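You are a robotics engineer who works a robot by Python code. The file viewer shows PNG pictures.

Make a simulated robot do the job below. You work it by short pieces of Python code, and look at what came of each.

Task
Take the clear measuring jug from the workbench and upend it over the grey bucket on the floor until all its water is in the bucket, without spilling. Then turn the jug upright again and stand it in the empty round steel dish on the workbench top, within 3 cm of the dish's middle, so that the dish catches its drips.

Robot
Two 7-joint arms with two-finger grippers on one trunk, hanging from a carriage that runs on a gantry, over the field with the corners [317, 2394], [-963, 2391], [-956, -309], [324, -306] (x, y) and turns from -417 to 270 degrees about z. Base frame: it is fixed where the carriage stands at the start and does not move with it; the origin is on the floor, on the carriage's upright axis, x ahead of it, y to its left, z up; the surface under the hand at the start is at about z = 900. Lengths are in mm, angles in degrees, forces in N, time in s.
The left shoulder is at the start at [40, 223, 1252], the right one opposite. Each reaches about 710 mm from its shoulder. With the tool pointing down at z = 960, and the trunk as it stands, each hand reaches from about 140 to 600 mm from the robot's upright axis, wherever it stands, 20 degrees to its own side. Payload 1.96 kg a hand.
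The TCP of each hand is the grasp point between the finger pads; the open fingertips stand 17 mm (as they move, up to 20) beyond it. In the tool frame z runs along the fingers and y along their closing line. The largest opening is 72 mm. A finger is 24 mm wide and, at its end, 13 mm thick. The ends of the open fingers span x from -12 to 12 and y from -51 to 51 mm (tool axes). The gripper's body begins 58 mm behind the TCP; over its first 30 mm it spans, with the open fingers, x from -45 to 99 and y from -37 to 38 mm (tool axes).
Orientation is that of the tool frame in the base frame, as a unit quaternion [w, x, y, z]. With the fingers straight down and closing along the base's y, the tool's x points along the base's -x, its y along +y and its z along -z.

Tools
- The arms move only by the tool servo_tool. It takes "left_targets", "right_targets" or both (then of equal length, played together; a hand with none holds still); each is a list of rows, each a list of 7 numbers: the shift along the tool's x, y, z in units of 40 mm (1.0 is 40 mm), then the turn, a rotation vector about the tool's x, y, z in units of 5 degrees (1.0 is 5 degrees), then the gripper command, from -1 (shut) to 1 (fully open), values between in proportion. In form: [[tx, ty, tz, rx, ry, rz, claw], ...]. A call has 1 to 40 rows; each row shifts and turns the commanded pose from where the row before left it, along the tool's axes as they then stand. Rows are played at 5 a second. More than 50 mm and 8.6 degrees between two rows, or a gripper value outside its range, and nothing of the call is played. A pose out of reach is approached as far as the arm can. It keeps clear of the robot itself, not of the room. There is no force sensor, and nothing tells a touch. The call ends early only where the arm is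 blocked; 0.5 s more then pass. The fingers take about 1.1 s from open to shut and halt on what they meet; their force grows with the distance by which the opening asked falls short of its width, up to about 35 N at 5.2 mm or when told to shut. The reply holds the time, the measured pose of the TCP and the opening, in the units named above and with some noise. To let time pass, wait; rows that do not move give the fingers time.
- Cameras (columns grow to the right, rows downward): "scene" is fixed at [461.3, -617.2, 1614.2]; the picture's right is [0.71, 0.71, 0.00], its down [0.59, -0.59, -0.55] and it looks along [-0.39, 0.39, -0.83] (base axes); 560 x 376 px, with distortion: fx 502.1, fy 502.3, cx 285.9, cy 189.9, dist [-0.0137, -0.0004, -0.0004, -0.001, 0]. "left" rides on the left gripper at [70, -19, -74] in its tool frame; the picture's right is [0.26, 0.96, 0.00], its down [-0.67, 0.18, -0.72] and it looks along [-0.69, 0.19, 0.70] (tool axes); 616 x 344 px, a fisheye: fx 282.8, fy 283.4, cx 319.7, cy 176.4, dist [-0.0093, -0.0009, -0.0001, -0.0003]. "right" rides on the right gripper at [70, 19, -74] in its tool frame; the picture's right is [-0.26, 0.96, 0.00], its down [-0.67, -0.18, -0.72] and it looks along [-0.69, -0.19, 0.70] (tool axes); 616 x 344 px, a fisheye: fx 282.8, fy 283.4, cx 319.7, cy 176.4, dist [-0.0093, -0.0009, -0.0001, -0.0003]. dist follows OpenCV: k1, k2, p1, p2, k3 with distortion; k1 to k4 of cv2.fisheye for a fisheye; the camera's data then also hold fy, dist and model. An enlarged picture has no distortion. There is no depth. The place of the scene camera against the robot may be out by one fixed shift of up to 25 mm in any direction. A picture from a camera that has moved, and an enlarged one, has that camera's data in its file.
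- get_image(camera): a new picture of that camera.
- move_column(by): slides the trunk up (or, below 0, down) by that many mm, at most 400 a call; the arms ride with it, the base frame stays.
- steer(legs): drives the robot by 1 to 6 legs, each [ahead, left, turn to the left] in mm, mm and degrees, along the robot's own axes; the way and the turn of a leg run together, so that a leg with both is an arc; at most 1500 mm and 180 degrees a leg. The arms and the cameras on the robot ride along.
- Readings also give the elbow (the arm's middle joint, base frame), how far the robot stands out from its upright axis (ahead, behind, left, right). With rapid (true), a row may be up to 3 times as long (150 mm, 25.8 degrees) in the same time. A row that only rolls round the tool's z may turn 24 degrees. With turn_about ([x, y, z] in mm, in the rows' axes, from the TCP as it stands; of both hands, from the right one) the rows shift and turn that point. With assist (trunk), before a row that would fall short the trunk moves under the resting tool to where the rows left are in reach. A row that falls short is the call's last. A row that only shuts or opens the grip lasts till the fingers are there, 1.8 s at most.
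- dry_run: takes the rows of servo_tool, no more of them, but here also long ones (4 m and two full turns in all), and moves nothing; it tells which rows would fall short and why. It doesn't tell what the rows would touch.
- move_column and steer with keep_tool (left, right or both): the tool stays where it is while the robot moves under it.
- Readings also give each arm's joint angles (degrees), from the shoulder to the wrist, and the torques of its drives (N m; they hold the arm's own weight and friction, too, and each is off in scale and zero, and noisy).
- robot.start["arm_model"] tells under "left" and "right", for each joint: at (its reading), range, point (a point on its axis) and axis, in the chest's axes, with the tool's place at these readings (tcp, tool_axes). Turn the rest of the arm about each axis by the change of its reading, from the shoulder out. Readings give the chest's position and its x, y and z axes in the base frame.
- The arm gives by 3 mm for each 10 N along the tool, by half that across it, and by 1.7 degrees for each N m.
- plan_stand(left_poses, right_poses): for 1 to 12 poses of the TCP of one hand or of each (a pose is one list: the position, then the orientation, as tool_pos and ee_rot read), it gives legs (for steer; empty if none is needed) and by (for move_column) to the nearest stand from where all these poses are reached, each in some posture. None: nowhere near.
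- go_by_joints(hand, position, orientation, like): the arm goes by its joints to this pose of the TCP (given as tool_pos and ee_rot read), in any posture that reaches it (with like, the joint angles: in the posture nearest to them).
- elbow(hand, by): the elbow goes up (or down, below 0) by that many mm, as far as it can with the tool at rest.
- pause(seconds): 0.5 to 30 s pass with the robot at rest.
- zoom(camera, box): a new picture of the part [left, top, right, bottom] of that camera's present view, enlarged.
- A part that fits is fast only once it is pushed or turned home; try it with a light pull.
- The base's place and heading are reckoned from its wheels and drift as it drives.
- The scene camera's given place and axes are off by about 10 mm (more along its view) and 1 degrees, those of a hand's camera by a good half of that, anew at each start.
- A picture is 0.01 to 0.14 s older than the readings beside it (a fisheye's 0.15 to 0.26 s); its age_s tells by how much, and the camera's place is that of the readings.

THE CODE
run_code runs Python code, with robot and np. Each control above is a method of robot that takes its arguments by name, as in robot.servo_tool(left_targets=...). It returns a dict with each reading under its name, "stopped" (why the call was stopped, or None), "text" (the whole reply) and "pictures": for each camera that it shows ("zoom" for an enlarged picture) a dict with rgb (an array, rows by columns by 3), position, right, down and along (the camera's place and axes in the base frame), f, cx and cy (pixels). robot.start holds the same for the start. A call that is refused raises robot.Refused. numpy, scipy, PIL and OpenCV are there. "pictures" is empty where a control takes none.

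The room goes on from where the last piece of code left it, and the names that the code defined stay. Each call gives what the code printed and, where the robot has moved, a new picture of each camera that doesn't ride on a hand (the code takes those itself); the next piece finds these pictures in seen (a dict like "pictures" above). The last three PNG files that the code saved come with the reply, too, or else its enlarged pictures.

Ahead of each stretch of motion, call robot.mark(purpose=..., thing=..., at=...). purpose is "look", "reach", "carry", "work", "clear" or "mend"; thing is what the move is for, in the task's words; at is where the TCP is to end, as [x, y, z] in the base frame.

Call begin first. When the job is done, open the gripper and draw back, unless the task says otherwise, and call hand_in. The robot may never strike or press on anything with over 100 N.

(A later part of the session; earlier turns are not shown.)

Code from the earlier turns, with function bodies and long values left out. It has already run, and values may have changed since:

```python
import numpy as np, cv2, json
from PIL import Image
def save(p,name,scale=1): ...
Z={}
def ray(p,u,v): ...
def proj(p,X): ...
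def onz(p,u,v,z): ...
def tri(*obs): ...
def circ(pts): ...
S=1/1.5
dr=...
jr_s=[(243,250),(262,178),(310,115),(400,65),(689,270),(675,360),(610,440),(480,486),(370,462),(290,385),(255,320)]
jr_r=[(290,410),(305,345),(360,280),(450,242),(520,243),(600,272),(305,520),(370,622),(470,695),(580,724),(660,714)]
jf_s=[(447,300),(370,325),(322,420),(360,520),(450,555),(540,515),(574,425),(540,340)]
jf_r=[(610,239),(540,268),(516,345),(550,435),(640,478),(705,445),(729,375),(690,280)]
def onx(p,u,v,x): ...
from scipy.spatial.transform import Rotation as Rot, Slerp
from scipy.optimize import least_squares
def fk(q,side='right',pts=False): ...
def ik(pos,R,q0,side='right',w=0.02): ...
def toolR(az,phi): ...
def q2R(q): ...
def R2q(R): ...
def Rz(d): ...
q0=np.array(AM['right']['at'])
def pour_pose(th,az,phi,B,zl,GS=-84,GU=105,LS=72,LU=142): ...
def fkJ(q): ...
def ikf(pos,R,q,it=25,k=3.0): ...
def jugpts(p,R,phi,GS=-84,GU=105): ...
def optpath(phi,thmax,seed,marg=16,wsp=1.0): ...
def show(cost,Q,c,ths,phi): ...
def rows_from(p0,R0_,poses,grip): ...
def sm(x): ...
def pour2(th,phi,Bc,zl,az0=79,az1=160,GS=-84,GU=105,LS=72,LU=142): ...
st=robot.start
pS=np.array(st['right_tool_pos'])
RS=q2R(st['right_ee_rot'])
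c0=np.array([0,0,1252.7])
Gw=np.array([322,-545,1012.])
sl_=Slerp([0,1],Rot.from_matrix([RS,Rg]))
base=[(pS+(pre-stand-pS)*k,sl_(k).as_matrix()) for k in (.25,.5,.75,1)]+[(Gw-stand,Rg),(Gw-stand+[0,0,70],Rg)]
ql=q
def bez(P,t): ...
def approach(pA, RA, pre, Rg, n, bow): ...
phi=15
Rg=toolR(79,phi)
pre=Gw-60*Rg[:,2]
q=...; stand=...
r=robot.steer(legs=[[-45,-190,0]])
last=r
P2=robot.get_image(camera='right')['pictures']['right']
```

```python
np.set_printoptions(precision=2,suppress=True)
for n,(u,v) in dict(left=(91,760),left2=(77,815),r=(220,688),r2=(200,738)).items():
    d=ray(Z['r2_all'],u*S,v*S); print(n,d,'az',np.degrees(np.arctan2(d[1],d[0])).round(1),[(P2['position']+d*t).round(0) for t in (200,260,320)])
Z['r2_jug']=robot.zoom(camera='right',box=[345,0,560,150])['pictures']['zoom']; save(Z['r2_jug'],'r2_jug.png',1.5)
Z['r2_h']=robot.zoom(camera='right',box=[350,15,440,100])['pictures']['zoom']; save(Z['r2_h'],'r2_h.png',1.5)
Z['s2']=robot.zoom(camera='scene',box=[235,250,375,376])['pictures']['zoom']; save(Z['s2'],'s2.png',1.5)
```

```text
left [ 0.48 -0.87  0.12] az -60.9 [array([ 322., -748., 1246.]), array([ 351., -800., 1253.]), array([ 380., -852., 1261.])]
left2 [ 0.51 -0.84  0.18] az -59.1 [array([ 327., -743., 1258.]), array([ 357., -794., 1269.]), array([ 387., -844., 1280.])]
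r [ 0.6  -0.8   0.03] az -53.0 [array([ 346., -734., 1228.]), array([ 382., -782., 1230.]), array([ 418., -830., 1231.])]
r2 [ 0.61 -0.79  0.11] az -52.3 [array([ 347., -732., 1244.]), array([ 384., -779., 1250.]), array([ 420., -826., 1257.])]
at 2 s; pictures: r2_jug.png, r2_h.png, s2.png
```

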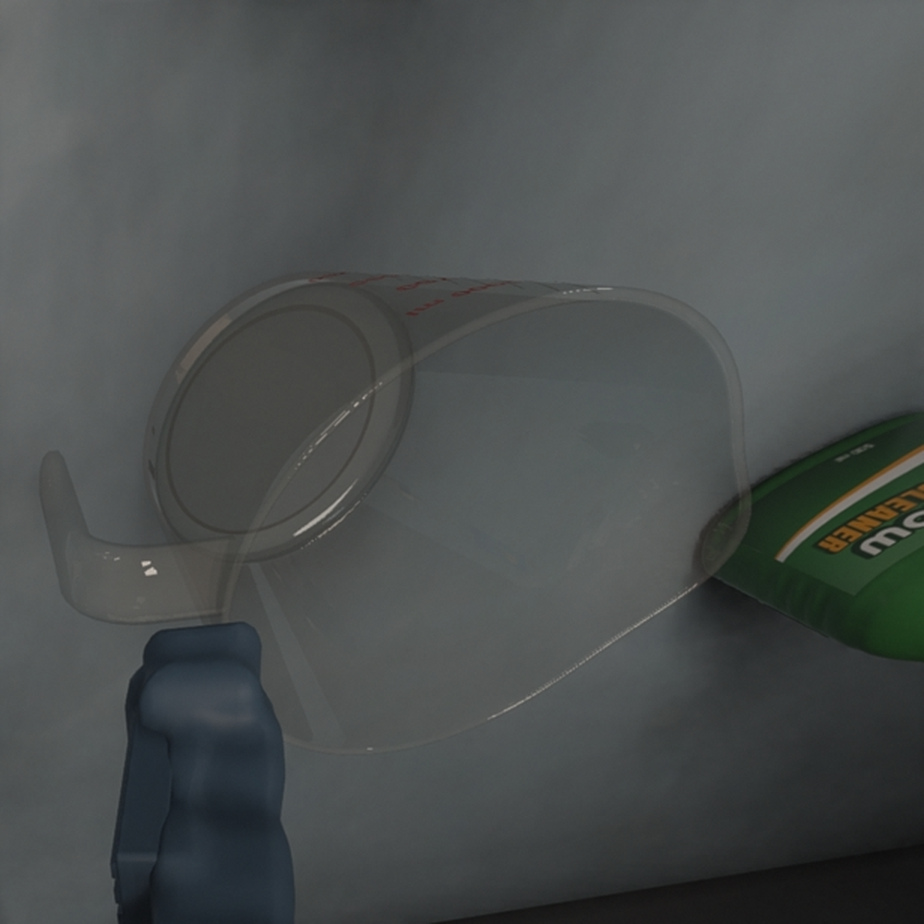

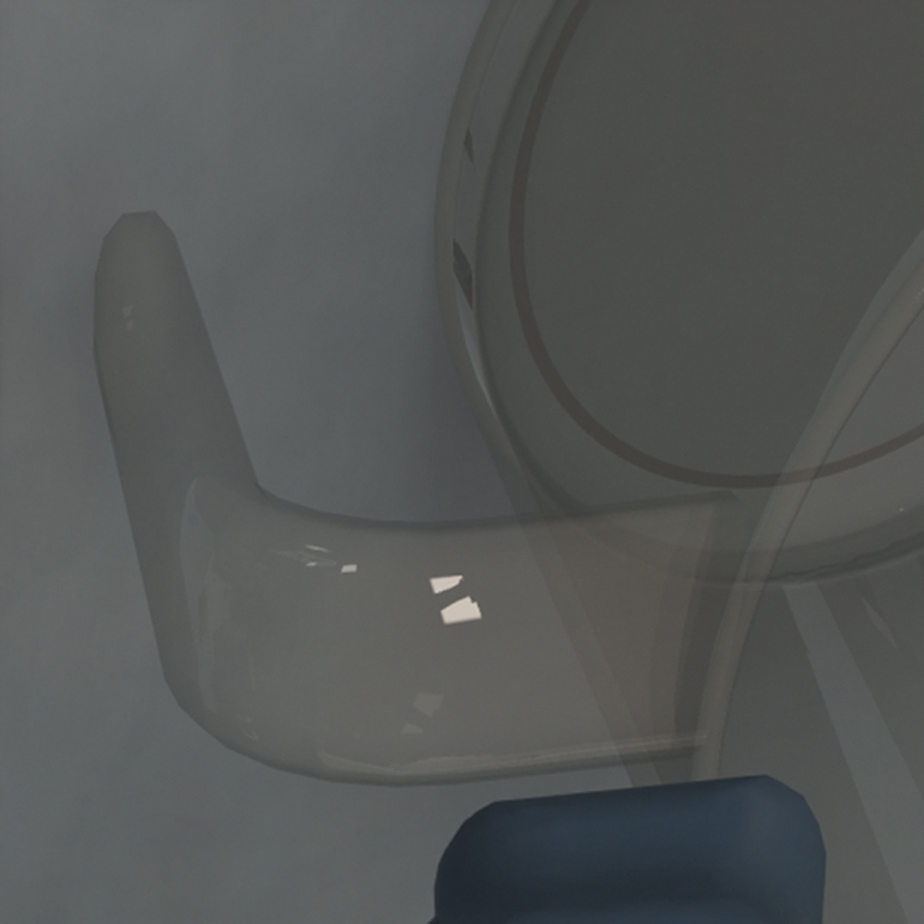

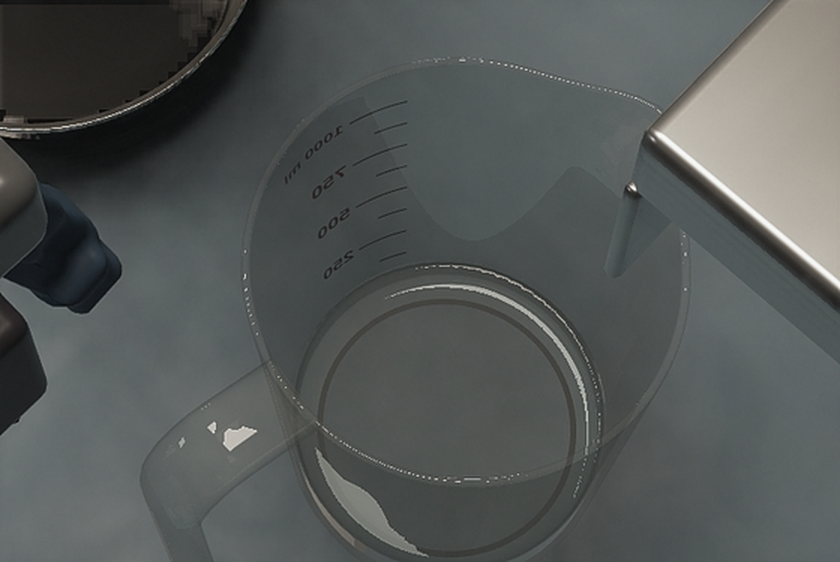

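```python
jr2=[(222,615),(235,560),(270,485),(330,415),(415,352),(500,308),(580,288),(660,293),(715,327),(290,742),(350,753),(430,742)]
jf2=[(320,305),(240,335),(190,390),(168,460),(185,510),(235,534),(300,510),(355,445),(374,375),(360,325)]
for z in (1035,1040,1045,1050):
    print('rim',z,circ([onz(Z['r_jug'],u*S,v*S,z) for u,v in jr_r]),circ([onz(Z['r2_jug'],u*S,v*S,z) for u,v in jr2]))
for z in (895,900,905,910):
    print('foot',z,circ([onz(Z['r_jug'],u*S,v*S,z) for u,v in jf_r]),circ([onz(Z['r2_jug'],u*S,v*S,z) for u,v in jf2]))
A,Bv=Z['r_h'],Z['r2_h']
print('root near',tri((A,545*S,506*S),(Bv,732*S,493*S)))
print('root far',tri((A,636*S,702*S),(Bv,706*S,755*S)))
print('end near',tri((A,568*S,270*S),(Bv,140*S,212*S)))
print('corner near',tri((A,245*S,510*S),(Bv,215*S,478*S)))
print('corner far',tri((A,370*S,700*S),(Bv,190*S,715*S)))
print('spout',tri((Z['r_jug'],833*S,525*S),(Z['r2_jug'],742*S,540*S)))
def overlay(p,lines,name,sc=1.5):
    im=cv2.resize(p['rgb'],None,fx=sc,fy=sc,interpolation=cv2.INTER_CUBIC).copy()
    for Lx in lines:
        uv=(proj(p,Lx)+.5)*sc-.5
        cv2.polylines(im,[np.round(uv*8).astype(np.int32)],False,(255,255,0),1,cv2.LINE_AA,3)
    Image.fromarray(im).save(name)
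def ring(c,r,z): 
    a=np.linspace(0,2*np.pi,73); return np.c_[c[0]+r*np.cos(a),c[1]+r*np.sin(a),np.full(73,z)]
def handle_lines(c,az,prof,w=11):
    a=np.radians(az); s=np.array([np.cos(a),np.sin(a),0]); n=np.array([-s[1],s[0],0])
    return [np.array([np.r_[c,0]-s*r+n*k*w+[0,0,z] for r,z in prof]) for k in(-1,1)]
JC=np.array([338.,-462]); prof=[(58,1024),(78,1024),(88,1020),(94,1010),(92,935)]
for k in ['r_h','r2_h','s2']:
    off=np.array([2,21.]) *(k=='s2')*np.array([-1,1])
    overlay(Z[k],handle_lines(JC+off,80,prof,11.5)+[ring(JC+off,61,1042)],k+'_o.png')
```

```text
rim 1035 (array([ 340.6, -464.6]), np.float64(63.1), np.float64(0.28)) (array([ 340.7, -457.5]), np.float64(62.0), np.float64(0.38))
rim 1040 (array([ 338.7, -462.5]), np.float64(61.4), np.float64(0.27)) (array([ 337.7, -460.6]), np.float64(60.3), np.float64(0.37))
rim 1045 (array([ 336.9, -460.4]), np.float64(59.7), np.float64(0.26)) (array([ 334.6, -463.8]), np.float64(58.7), np.float64(0.36))
rim 1050 (array([ 335. , -458.3]), np.float64(58.0), np.float64(0.25)) (array([ 331.5, -466.9]), np.float64(57.0), np.float64(0.35))
foot 895 (array([ 338.3, -463.7]), np.float64(41.6), np.float64(0.23)) (array([ 338.9, -460.5]), np.float64(40.9), np.float64(1.03))
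foot 900 (array([ 337.2, -462.5]), np.float64(41.0), np.float64(0.22)) (array([ 337.1, -462.2]), np.float64(40.3), np.float64(1.01))
foot 905 (array([ 336.2, -461.3]), np.float64(40.4), np.float64(0.22)) (array([ 335.4, -464. ]), np.float64(39.7), np.float64(0.99))
foot 910 (array([ 335.1, -460.1]), np.float64(39.7), np.float64(0.22)) (array([ 333.7, -465.7]), np.float64(39.0), np.float64(0.98))
root near (array([ 316.51, -515.01, 1030.17]), [0.34106806074941154, 0.3410680607494812])
root far (array([ 337.93, -517.53, 1033.88]), [0.4571972888626946, 0.457197288862764])
end near (array([ 310.61, -552.46,  934.94]), [0.251952367547101, 0.2519523675471287])
corner near (array([ 309.24, -555.78, 1019.65]), [1.3657812744466664, 1.3657812744467621])
corner far (array([ 332.64, -560.71, 1017.45]), [2.468426766673184, 2.468426766673014])
spout (array([ 350.15, -390.4 , 1041.98]), [3.1375367348116865, 3.1375367348116625])
at 2 s; pictures: r_h_o.png, r2_h_o.png, s2_o.png
```

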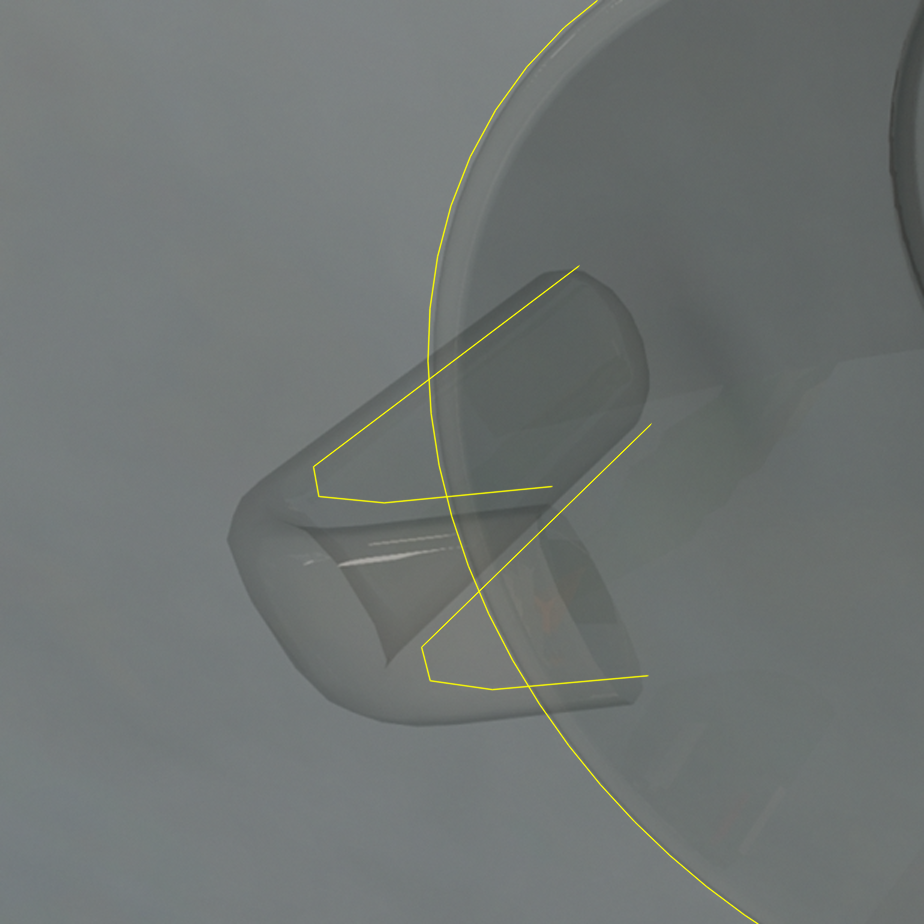

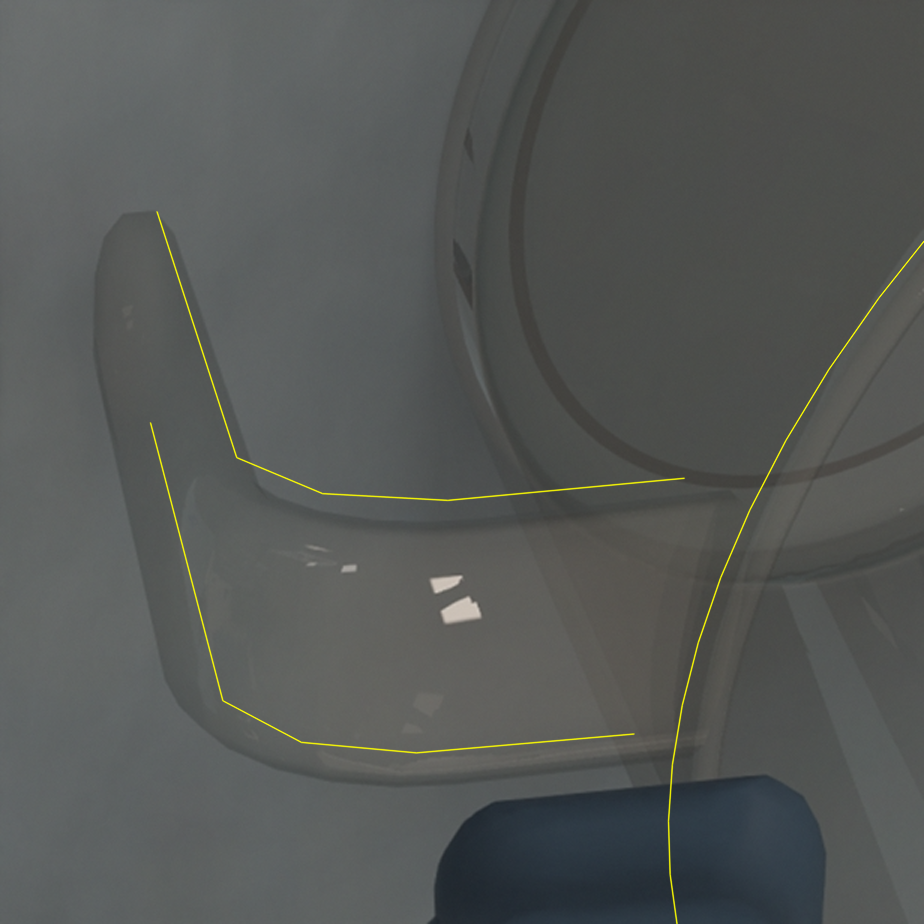

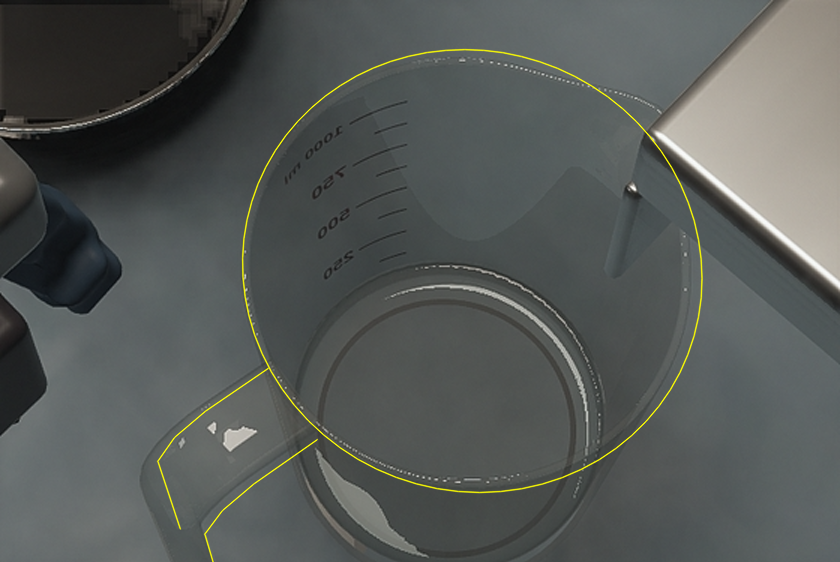

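```python
np.set_printoptions(precision=1,suppress=True)
JC=np.array([337.3,-462.]); AZ=80.3; phi=15; sdir=np.array([np.cos(np.radians(AZ)),np.sin(np.radians(AZ)),0])
GS,GU=-88,118
Gw=np.r_[JC,900]+GS*sdir+[0,0,GU]; Rg=toolR(AZ,phi)
def cur(r): return np.array(r['right_tool_pos']),q2R(r['right_ee_rot'])
pA,RA=cur(last); chest=np.array(last['chest position'])
def path1(n):
    s=Slerp([0,1],Rot.from_matrix([RA,Rg])); out=[]
    for i in range(1,n+1):
        t=i/n; k=0.5*t+0.5*sm(t)
        kr=np.clip(k/0.86,0,1); kr=0.6*kr+0.4*sm(kr)
        out.append((bez([pA,[262,-592,1080],[255,-625,1040],Gw-95*Rg[:,2],Gw],k),s(kr).as_matrix()))
    return out
ap=path1(22); q=np.array(last['right_joint angles'])
def dshade(p,c=(379,-716),r=65):
    return np.hypot(max(0,np.hypot(p[0]-c[0],p[1]-c[1])-r),max(0,1208-p[2]))
hp=np.vstack([np.linspace(a[i],a[i+1],8) for a in handle_lines(JC,AZ,[(58,1031),(80,1031),(93,1027),(98,1018),(94,935)],11.5) for i in range(4)]+[ring(JC,61,1042)])
for p,R in ap:
    q,e=ikf(p-chest,R,q,it=8,k=0.5); ps=fkJ(q)[3]+chest
    cl=min(dshade(ps[4])-55,dshade(ps[5])-62,dshade(p-110*R[:,2])-50,dshade(p-75*R[:,2]+75*R[:,0])-35)
    loc=(hp-p)@R
    df=np.linalg.norm(np.maximum(0,np.abs(np.c_[loc[:,0],np.abs(loc[:,1])-45,loc[:,2]+20])-[12,10,38]),axis=1).min()
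    print(p.round(0),q.round(0),round(e,1),ps[5].round(0),'shade',round(cl),'jug',round(df))
rows=rows_from(pA,RA,ap,1); a=np.array(rows)
print(np.linalg.norm(a[:,:3],axis=1).max()*40,np.linalg.norm(a[:,3:6],axis=1).max()*5)
print(robot.dry_run(right_targets=rows)['text'])
```

```text
[ 291. -592. 1142.] [150.   1. -46. 108. -32. -47. -17.] 0.0 [ 294. -596. 1315.] shade 21 jug 86
[ 287. -593. 1134.] [149.   3. -46. 107. -32. -48. -15.] 0.0 [ 294. -601. 1307.] shade 16 jug 79
[ 283. -594. 1125.] [148.   5. -45. 106. -31. -49. -13.] 0.0 [ 295. -609. 1297.] shade 9 jug 73
[ 280. -595. 1115.] [147.   9. -44. 104. -31. -52. -10.] 0.0 [ 297. -620. 1286.] shade 0 jug 66
[ 277. -597. 1105.] [145.  13. -43. 102. -31. -55.  -6.] 0.0 [ 300. -633. 1273.] shade -12 jug 60
[ 274. -600. 1096.] [144.  19. -41.  98. -31. -59.  -1.] 0.0 [ 303. -648. 1259.] shade -25 jug 56
[ 272. -603. 1086.] [143.  25. -39.  94. -31. -63.   4.] 0.0 [ 305. -666. 1244.] shade -38 jug 52
[ 271. -606. 1078.] [141.  32. -35.  89. -30. -69.  11.] 0.0 [ 308. -685. 1227.] shade -49 jug 46
[ 272. -609. 1070.] [140.  40. -30.  84. -28. -75.  17.] 0.0 [ 309. -704. 1209.] shade -56 jug 41
[ 274. -612. 1062.] [137.  48. -24.  78. -25. -80.  23.] 0.0 [ 308. -723. 1190.] shade -43 jug 39
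[ 276. -613. 1056.] [134.  55. -16.  73. -22. -85.  29.] 0.0 [ 307. -739. 1171.] shade -23 jug 36
[ 280. -614. 1051.] [129.  62.  -6.  69. -17. -89.  34.] 0.0 [ 304. -752. 1152.] shade -3 jug 36
[ 285. -614. 1046.] [122.  66.   5.  65. -12. -92.  37.] 0.0 [ 299. -762. 1134.] shade 16 jug 37
[ 290. -612. 1042.] [115.  70.  16.  63.  -7. -93.  41.] 0.0 [ 295. -767. 1118.] shade 34 jug 37
[ 296. -608. 1038.] [107.  73.  28.  62.  -3. -93.  43.] 0.0 [ 291. -768. 1104.] shade 48 jug 35
[ 301. -603. 1035.] [ 98.  75.  40.  63.   2. -91.  45.] 0.0 [ 287. -765. 1092.] shade 55 jug 31
[ 306. -595. 1032.] [ 90.  76.  51.  64.   5. -89.  46.] 0.0 [ 284. -760. 1082.] shade 58 jug 27
[ 311. -587. 1029.] [ 82.  77.  60.  65.   8. -87.  48.] 0.0 [ 283. -752. 1074.] shade 63 jug 23
[ 315. -577. 1026.] [ 81.  77.  62.  67.   8. -85.  48.] 0.0 [ 287. -742. 1071.] shade 65 jug 21
[ 318. -567. 1023.] [ 80.  77.  64.  69.   8. -83.  48.] 0.0 [ 290. -732. 1068.] shade 65 jug 23
[ 321. -558. 1020.] [ 79.  77.  65.  70.   8. -81.  49.] 0.0 [ 293. -722. 1065.] shade 65 jug 23
[ 322. -549. 1018.] [ 78.  76.  66.  72.   7. -79.  49.] 0.0 [ 294. -713. 1063.] shade 67 jug 23
10.845211420762542 9.324376859883698
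every row is in reach
at 2 s; pictures: scene
```

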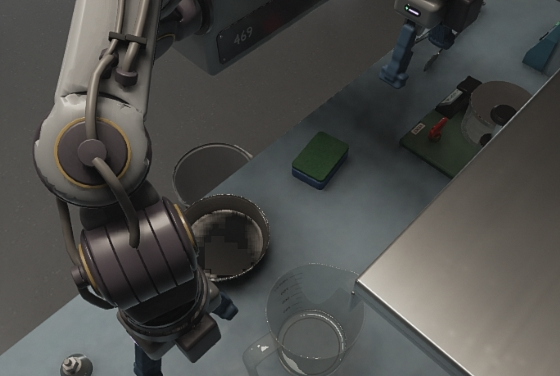

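```python
def path1(n):
    out=[]
    for i in range(1,n+1):
        t=i/n; k=0.5*t+0.5*sm(t)
        kr=np.clip(k/0.88,0,1); kr=0.75*kr+0.25*sm(kr)
        a=48+(AZ-48)*kr**1.8; ph=90+(phi-90)*kr; rho=(48-180)*(1-kr)
        R=toolR(a,ph)@Rz(rho)
        out.append((bez([pA,[268,-590,1085],[268,-610,1040],Gw-85*Rg[:,2],Gw],k),R))
    return out
ap=path1(22); q=np.array(last['right_joint angles'])
for p,R in ap:
    q,e=ikf(p-chest,R,q,it=8,k=0.5); ps=fkJ(q)[3]+chest
    cl=min(dshade(ps[4])-55,dshade(ps[5])-62,dshade(p-110*R[:,2])-50,dshade(p-75*R[:,2]+75*R[:,0])-35)
    loc=(hp-p)@R
    df=np.linalg.norm(np.maximum(0,np.abs(np.c_[loc[:,0],np.abs(loc[:,1])-45,loc[:,2]+20])-[12,10,38]),axis=1).min()
    print(p.round(0),q.round(0),round(e,1),ps[5].round(0),'shade',round(cl),'jug',round(df))
rows=rows_from(pA,RA,ap,1); a=np.array(rows)
print(np.linalg.norm(a[:,:3],axis=1).max()*40,(np.linalg.norm(a[:,3:6],axis=1)*5))
print(robot.dry_run(right_targets=rows)['text'])
```

```text
[ 291. -592. 1143.] [151.   1. -46. 109. -32. -45. -16.] 0.0 [ 288. -596. 1316.] shade 24 jug 87
[ 289. -592. 1135.] [151.   3. -46. 110. -31. -43. -14.] 0.0 [ 281. -601. 1308.] shade 24 jug 81
[ 286. -592. 1126.] [152.   5. -46. 112. -31. -40. -12.] 0.0 [ 273. -607. 1298.] shade 25 jug 76
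[ 283. -593. 1117.] [152.   8. -47. 113. -32. -38.  -8.] 0.0 [ 264. -615. 1288.] shade 26 jug 70
[ 281. -594. 1107.] [153.  12. -47. 113. -32. -36.  -5.] 0.0 [ 254. -625. 1276.] shade 27 jug 65
[ 279. -596. 1098.] [153.  17. -47. 113. -33. -35.  -1.] 0.0 [ 245. -636. 1263.] shade 29 jug 60
[ 278. -598. 1088.] [154.  22. -48. 113. -34. -34.   3.] 0.0 [ 237. -649. 1248.] shade 30 jug 58
[ 278. -600. 1079.] [154.  28. -48. 111. -35. -35.   8.] 0.0 [ 230. -663. 1233.] shade 31 jug 56
[ 279. -602. 1071.] [155.  35. -47. 108. -36. -37.  14.] 0.0 [ 226. -678. 1217.] shade 31 jug 52
[ 280. -604. 1063.] [155.  42. -46. 104. -37. -40.  21.] 0.0 [ 223. -693. 1200.] shade 31 jug 49
[ 283. -605. 1057.] [155.  49. -44. 100. -38. -45.  28.] 0.0 [ 224. -708. 1183.] shade 32 jug 48
[ 287. -606. 1051.] [154.  56. -41.  94. -38. -50.  36.] 0.0 [ 227. -721. 1165.] shade 35 jug 47
[ 291. -605. 1046.] [153.  63. -35.  89. -36. -57.  43.] 0.0 [ 233. -732. 1148.] shade 39 jug 44
[ 295. -603. 1041.] [149.  70. -26.  84. -33. -63.  50.] 0.0 [ 242. -741. 1131.] shade 45 jug 41
[ 300. -600. 1038.] [141.  75. -12.  79. -27. -70.  54.] 0.0 [ 252. -747. 1115.] shade 52 jug 37
[ 305. -596. 1034.] [123.  79.  10.  75. -18. -76.  55.] 0.0 [ 262. -750. 1101.] shade 59 jug 32
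[ 309. -590. 1031.] [100.  80.  36.  71. -14. -81.  58.] 0.0 [ 273. -749. 1087.] shade 65 jug 26
[ 313. -582. 1028.] [ 83.  78.  55.  67. -11. -84.  61.] 0.0 [ 283. -746. 1076.] shade 65 jug 22
[ 316. -574. 1025.] [ 80.  77.  60.  67.  -9. -84.  62.] 0.0 [ 288. -739. 1070.] shade 69 jug 21
[ 319. -565. 1023.] [ 80.  77.  59.  69.  -9. -83.  62.] 0.0 [ 291. -730. 1067.] shade 74 jug 23
[ 321. -557. 1020.] [ 80.  76.  59.  70.  -9. -81.  61.] 0.0 [ 293. -721. 1065.] shade 79 jug 23
[ 322. -549. 1018.] [ 80.  76.  58.  72.  -9. -79.  61.] 0.0 [ 294. -713. 1063.] shade 81 jug 23
9.980151606423194 [3.3 4.3 5.2 6.1 7.  7.7 8.3 8.8 9.2 9.4 9.5 9.4 9.2 8.9 8.4 7.7 7.  6.1
 1.9 0.  0.  0. ]
every row is in reach
at 2 s; pictures: scene
```

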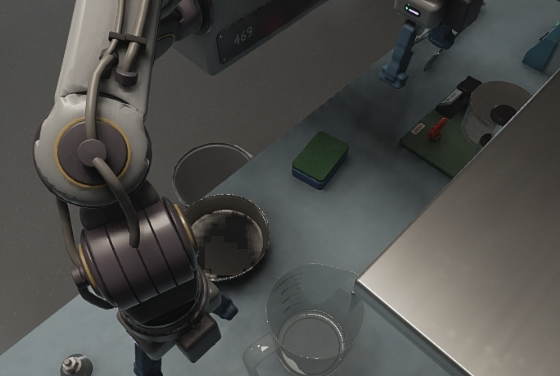

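```python
ap=path1(25)
rows=rows_from(pA,RA,ap,list(np.linspace(1,0.55,12))+[0.55]*13)
print((np.linalg.norm(np.array(rows)[:,3:6],axis=1)*5).max())
robot.mark(purpose='reach',thing='clear measuring jug',at=[float(x) for x in Gw])
r=robot.servo_tool(right_targets=rows); last=r; print(r['text'])
p,R=cur(r); print('err',p-Gw,np.degrees(Rot.from_matrix(Rg.T@R).as_rotvec()))
P3=robot.get_image(camera='right')['pictures']['right']; save(P3,'right.png',2)
Z['r3']=robot.zoom(camera='right',box=[190,30,450,260])['pictures']['zoom']
def tool_lines(p,R):
    return [np.array([p+R@np.array(v) for v in L]) for L in ([[12,0,-30],[12,0,17],[-12,0,17],[-12,0,-30]],)]
overlay(Z['r3'],handle_lines(JC,AZ,[(58,1031),(80,1031),(93,1027),(98,1018),(94,935)],11.5)+[ring(JC,61,1042)]+tool_lines(p,R),'r3_o.png'); save(Z['r3'],'r3.png',1.5)
```

```text
8.334737279972744
time_s: 7.3
left_tool_pos: [266.2, -213.7, 1241.4]
left_ee_rot: [-0.001, 0.0, 1.0, -0.001]
left_gripper_width: 72.0
left_joint angles: [156.8, -6.0, 59.4, 91.8, 43.0, -64.9, 18.0]
left_joint torques: [10.18, 5.34, 1.39, -7.66, 0.07, 0.03, 0.01]
left_elbow: [107.2, -18.0, 1482.9]
right_tool_pos: [322.9, -550.8, 1019.3]
right_ee_rot: [-0.395, 0.604, 0.513, 0.465]
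right_gripper_width: 56.0
right_joint angles: [79.1, 75.4, 60.0, 70.7, -8.4, -79.9, 60.8]
right_joint torques: [12.45, 1.49, 4.56, -0.76, -0.61, -0.39, -0.01]
right_elbow: [82.4, -655.4, 1221.9]
right joints allow a turn about the tool's z of: [190.0, -300.0]
trunk travel left (down, up): [-575.0, 265.0]
robot x, y, heading: [-45.1, -190.2, 0.0]
stands out: [414.0, 94.0, 280.0, 573.0]
chest position: [-43.7, -188.9, 1251.7]
chest axes: [[1.0, -0.0001, -0.0001], [0.0001, 1.0, 0.0], [0.0001, 0.0, 1.0]]
err [ 0.4 -2.1  1.3] [ 0.4  0.2 -0.1]
at 7 s; pictures: scene, right.png, r3_o.png, r3.png
```

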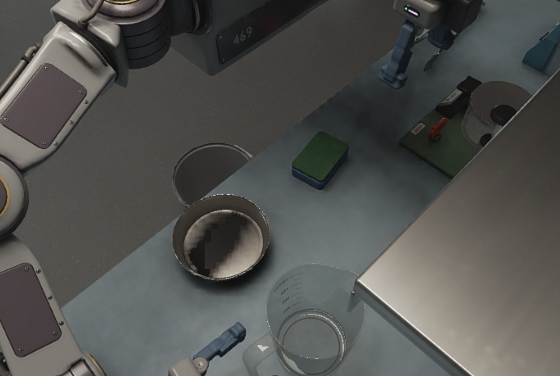

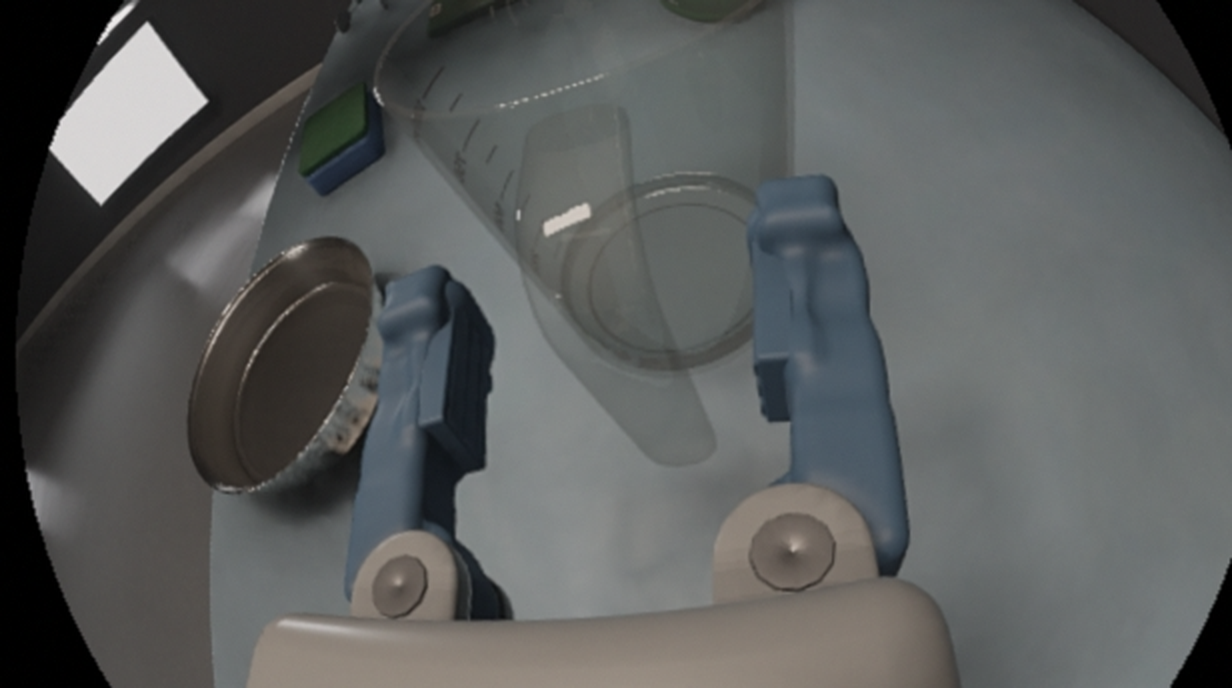

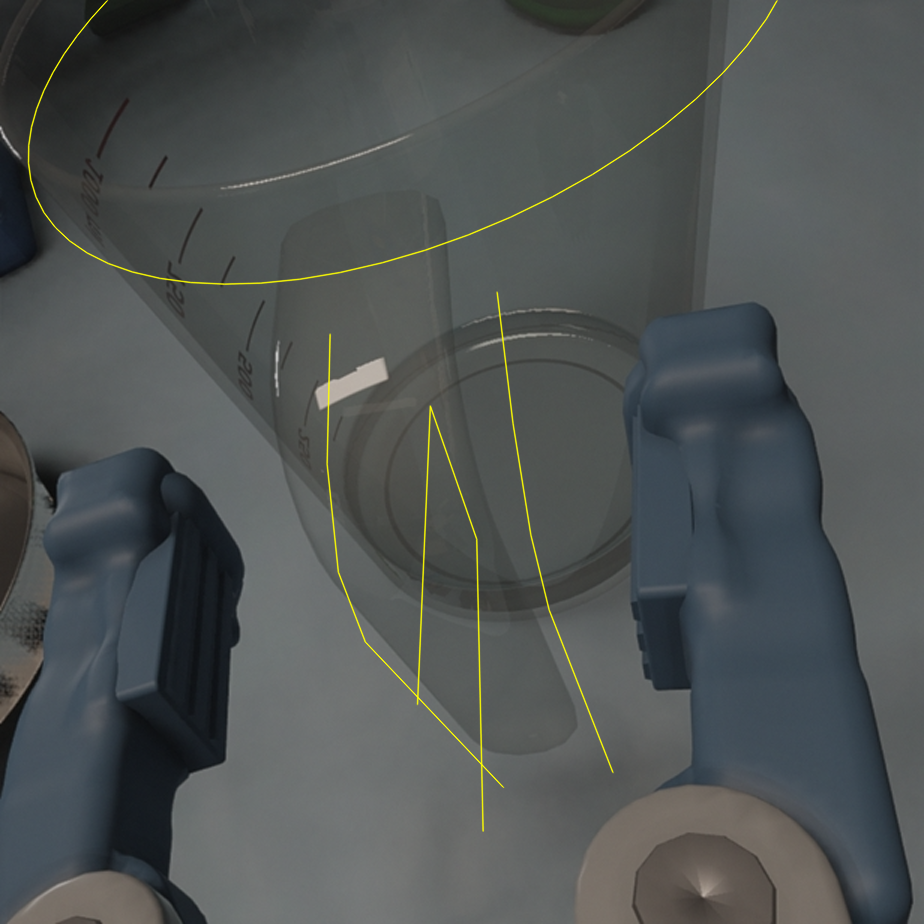

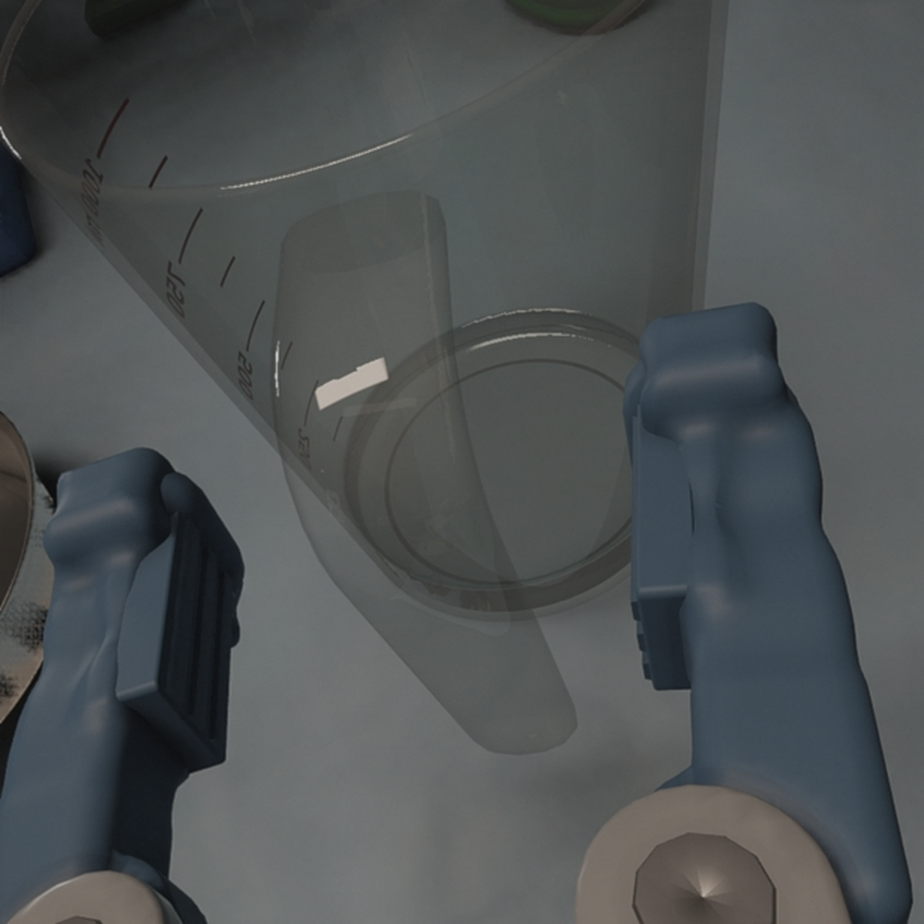

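```python
Z['r3_all']=robot.zoom(camera='right',box=[60,0,616,344])['pictures']['zoom']; save(Z['r3_all'],'r3_all.png',1.5)
Z['r3_dish']=robot.zoom(camera='right',box=[85,110,205,255])['pictures']['zoom']; save(Z['r3_dish'],'r3_dish.png',1.5)
Z['s3']=robot.zoom(camera='scene',box=[190,300,300,376])['pictures']['zoom']; save(Z['s3'],'s3.png',1.5)
print({k:v for k,v in Z['r3'].items() if k!='rgb'})
```

```text
{'position': array([ 333.4, -607.3, 1105.4]), 'right': array([ 0.9, -0.2, -0.3]), 'down': array([-0.3, -0.8, -0.5]), 'along': array([-0.1,  0.5, -0.8]), 'f': 555.9, 'cx': 306.9, 'cy': 389.3, 'age_s': 0.182}
at 7 s; pictures: r3_all.png, r3_dish.png, s3.png
```

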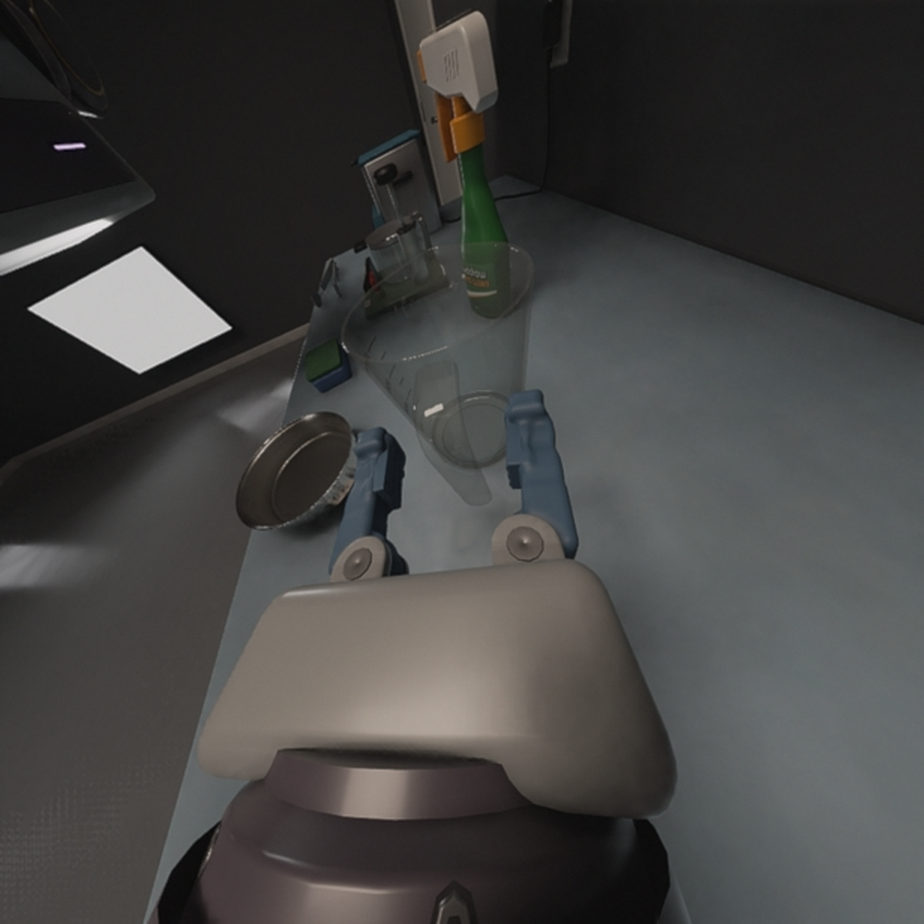

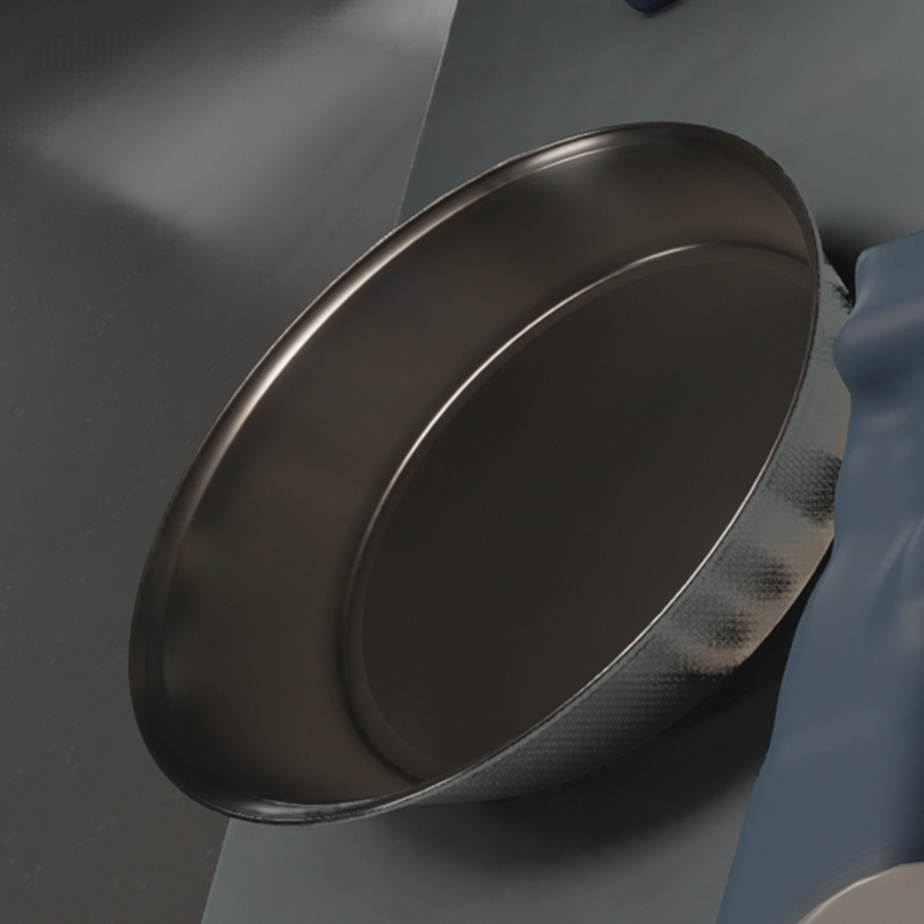

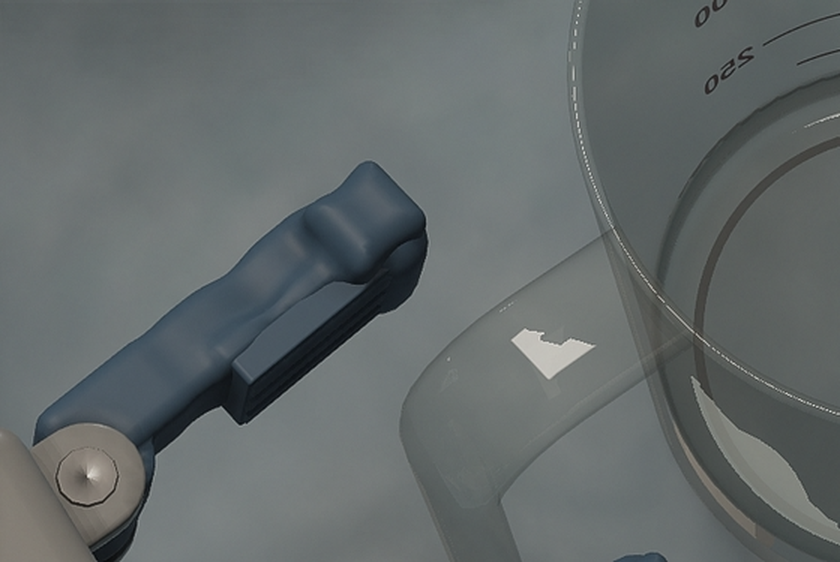

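```python
def corr(p,dt,dr):
    R=np.array([p['right'],p['down'],p['along']]).T
    q=dict(p); q['position']=p['position']+R@dt
    R2=R@Rot.from_rotvec(np.radians(dr)).as_matrix()
    q['right'],q['down'],q['along']=R2.T
    return q
def px(L): return (np.array(L,float)+.5)/1.5-.5
def circres(p,uv,c,r,z):
    a=np.linspace(0,2*np.pi,361); X=np.c_[c[0]+r*np.cos(a),c[1]+r*np.sin(a),np.full(361,z)]
    U=proj(p,X); out=[]
    ok=((X-p['position'])@p['along'])>5
    for w in uv:
        d=np.linalg.norm(U-w,axis=1); d[~ok]=1e9; i=min(np.argmin(d),359); t=U[i+1]-U[i]; t/=np.linalg.norm(t)
        e=(w-U[i]); e=t[0]*e[1]-t[1]*e[0]
        rr=np.hypot((w[0]-p['cx'])/p['f'],(w[1]-p['cy'])/p['f'])
        out.append(e/p['f']/(1+rr*rr)**.75*np.linalg.norm(X[i]-p['position']))
    return out
def ptres(p,uv,X):
    d=ray(p,*uv); v=X-p['position']; return list(v-d*(v@d))
jr3=[(5,135),(45,177),(130,196),(220,191),(320,168),(410,139),(520,88),(600,38)]
jf3=[(535,360),(450,380),(400,430),(386,490),(410,550),(490,584),(570,567),(625,525),(610,378)]
dr3=[(129,660),(155,535),(215,425),(320,295),(450,190),(560,140),(660,122),(750,145),(805,205),(820,290),(795,405),(730,530),(620,660),(480,765),(370,813),(280,825),(200,803),(150,745)]
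dr1=[(183,0),(250,100),(335,155),(395,110),(425,10)]
dr2=[(513,0),(527,70),(560,123),(598,139),(650,120),(705,62),(746,0)]
pG,RG=cur(last)
def unpack(x): return x[0:3],x[3:6],x[6:9],x[9:12]
def fres(x):
    dt,drr,st_,sr=unpack(x); jc=x[12:14]; zr,rr,zf,rf=x[14:18]; dc=x[18:20]; zd,rd=x[20:22]
    rn,rfar,en=x[22:25],x[25:28],x[28:31]; f1,f2=x[31:33],x[33:35]; o2=x[35:37]
    H=lambda k:corr(Z[k],dt,drr); Sx=lambda k:corr(Z[k],st_,sr)
    def H1(k):
        q=H(k); q['position']=q['position']+np.r_[o2,0]; return q
    r=[]
    r+=circres(H1('r_jug'),px(jr_r),jc,rr,zr)+circres(H('r2_jug'),px(jr2),jc,rr,zr)+circres(H('r3'),px(jr3),jc,rr,zr)+circres(Sx('s_jug'),px(jr_s),jc,rr,zr)
    r+=circres(H1('r_jug'),px(jf_r),jc,rf,zf)+circres(H('r2_jug'),px(jf2),jc,rf,zf)+circres(H('r3'),px(jf3),jc,rf,zf)+circres(Sx('s_jug'),px(jf_s),jc,rf,zf)
    r+=circres(H1('r_all'),px(dr1),dc,rd,zd)+circres(H('r2_all'),px(dr2),dc,rd,zd)+circres(H('r3_dish'),px(dr3),dc,rd,zd)+circres(Sx('s_dish'),px(dr),dc,rd,zd)
    r+=[v*.5 for v in ptres(H1('r_h'),px((545,506)),rn)+ptres(H('r2_h'),px((732,493)),rn)+ptres(H('r3'),px((281,250)),rn)]
    r+=[v*.5 for v in ptres(H1('r_h'),px((636,702)),rfar)+ptres(H('r2_h'),px((706,755)),rfar)+ptres(H('r3'),px((444,212)),rfar)]
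    r+=[v*.5 for v in ptres(H1('r_h'),px((568,270)),en)+ptres(H('r2_h'),px((140,212)),en)+ptres(H('r3'),px((478,742)),en)]
    for f,(a,b) in ((f1,((158,684),(636,590))),(f2,((224,762),(646,678)))):
        r+=ptres(H('r3'),px(a),pG+RG@np.array([f[0],-28,f[1]]))+ptres(H('r3'),px(b),pG+RG@np.array([f[0],28,f[1]]))
    r+=list(dt/5)+list(drr/.6)+list(st_/20)+list(sr/1.)+list(o2/1.5)
    return np.array(r)
x0=np.r_[np.zeros(12),337,-462,1042,60,901,41,131,-442,945,73,316,-515,1030,338,-517,1031,310,-552,935,12,-15,-12,-15,0,0]
s=least_squares(fres,x0,loss='soft_l1',diff_step=None,x_scale=1.0); x=s.x; XB=x.copy()
print('rms',np.sqrt(np.mean(s.fun**2)).round(2),np.abs(s.fun).max().round(2))
np.set_printoptions(precision=2,suppress=True)
print('hand dt,dr',x[:6],'scene',x[6:12]);print('jug',x[12:18],'dish',x[18:22]);print('roots',x[22:28],'end',x[28:31],'pads',x[31:35],x[35:])
for n,X in (('rn',x[22:25]),('rf',x[25:28]),('en',x[28:31]),('jc',np.r_[x[12:14],x[14]])): print(n,'tool',(X-pG)@RG)
```

```text
rms 0.5 1.59
hand dt,dr [ 7.73  1.58  2.73 -0.03  0.37  0.4 ] scene [ -4.9   17.95 -11.9    0.81   0.21   0.42]
jug [ 342.18 -453.47 1042.77   59.73  902.6    40.49] dish [ 133.99 -435.37  938.35   74.8 ]
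roots [ 321.21 -506.51 1031.13  343.66 -510.09 1031.67] end [ 316.   -544.    933.66] pads [ -1.83 -12.86 -18.55 -12.66] [-0.18 -1.19]
rn tool [22.54 -8.84 38.96]
rf tool [23.09 13.9  38.92]
en tool [-81.37  -7.91  27.3 ]
jc tool [48.05  3.28 89.87]
at 7 s; pictures: none, as the robot has not moved
```

```python
def fres2(x): return np.r_[fres(x),(x[31]+x[33])/1.0,(x[32]-x[34])/1.0]
s=least_squares(fres2,XB,loss='soft_l1'); x=s.x; XC=x.copy()
print('rms',np.sqrt(np.mean(s.fun**2)).round(2),np.abs(s.fun).max().round(2))
print('hand dt,dr',x[:6],'scene',x[6:12]);print('jug',x[12:18],'dish',x[18:22]);print('roots',x[22:28],'end',x[28:31],'pads',x[31:35],x[35:])
for n,X in (('rn',x[22:25]),('rf',x[25:28]),('en',x[28:31]),('jc',np.r_[x[12:14],x[14]])): print(n,'tool',(X-pG)@RG)
def finger_box(p,R,w):
    out=[]
    for sg in (-1,1):
        out.append(np.array([p+R@np.array([a,sg*w/2,b]) for a,b in [(9,-14),(9,14),(-9,14),(-9,-14),(9,-14)]]))
        out.append(np.array([p+R@np.array([a,sg*(w/2+b),17]) for a,b in [(12,2),(12,15),(-12,15),(-12,2),(12,2)]]))
    return out
prof=[(56,1031.5),(80,1031.5),(93,1027),(98,1018),(94,934)]
for nm,x in (('B',XB),('C',XC)):
    az=np.degrees(np.arctan2(*(x[12:14]-(x[22:24]+x[25:27])/2)[::-1])); print(az)
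    overlay(corr(Z['r3'],x[:3],x[3:6]),handle_lines(x[12:14],80.3,prof,11.5)+[ring(x[12:14],x[15],x[14])]+finger_box(pG,RG,56),'r3_'+nm+'.png')
overlay(corr(Z['s3'],x[6:9],x[9:12]),handle_lines(x[12:14],80.3,prof,11.5)+[ring(x[12:14],x[15],x[14])]+finger_box(pG,RG,56),'s3_C.png')
```

```text
rms 0.62 3.55
hand dt,dr [ 3.73  3.01 -3.31 -0.06  0.34  0.42] scene [ -9.48  14.28 -17.24   0.81   0.19   0.42]
jug [ 338.31 -456.42 1047.88   59.83  907.34   40.58] dish [ 129.65 -438.33  943.4    75.01]
roots [ 317.28 -509.5  1036.16  339.82 -513.12 1036.67] end [ 312.08 -547.16  938.35] pads [  7.33 -22.22  -7.82 -22.23] [ 0.01 -0.98]
rn tool [ 26.49 -12.23  34.21]
rf tool [27.01 10.6  34.15]
en tool [-77.79 -11.26  22.48]
jc tool [52.08 -0.07 85.15]
79.91923956836571
79.92329338243167
at 7 s; pictures: r3_B.png, r3_C.png, s3_C.png
```

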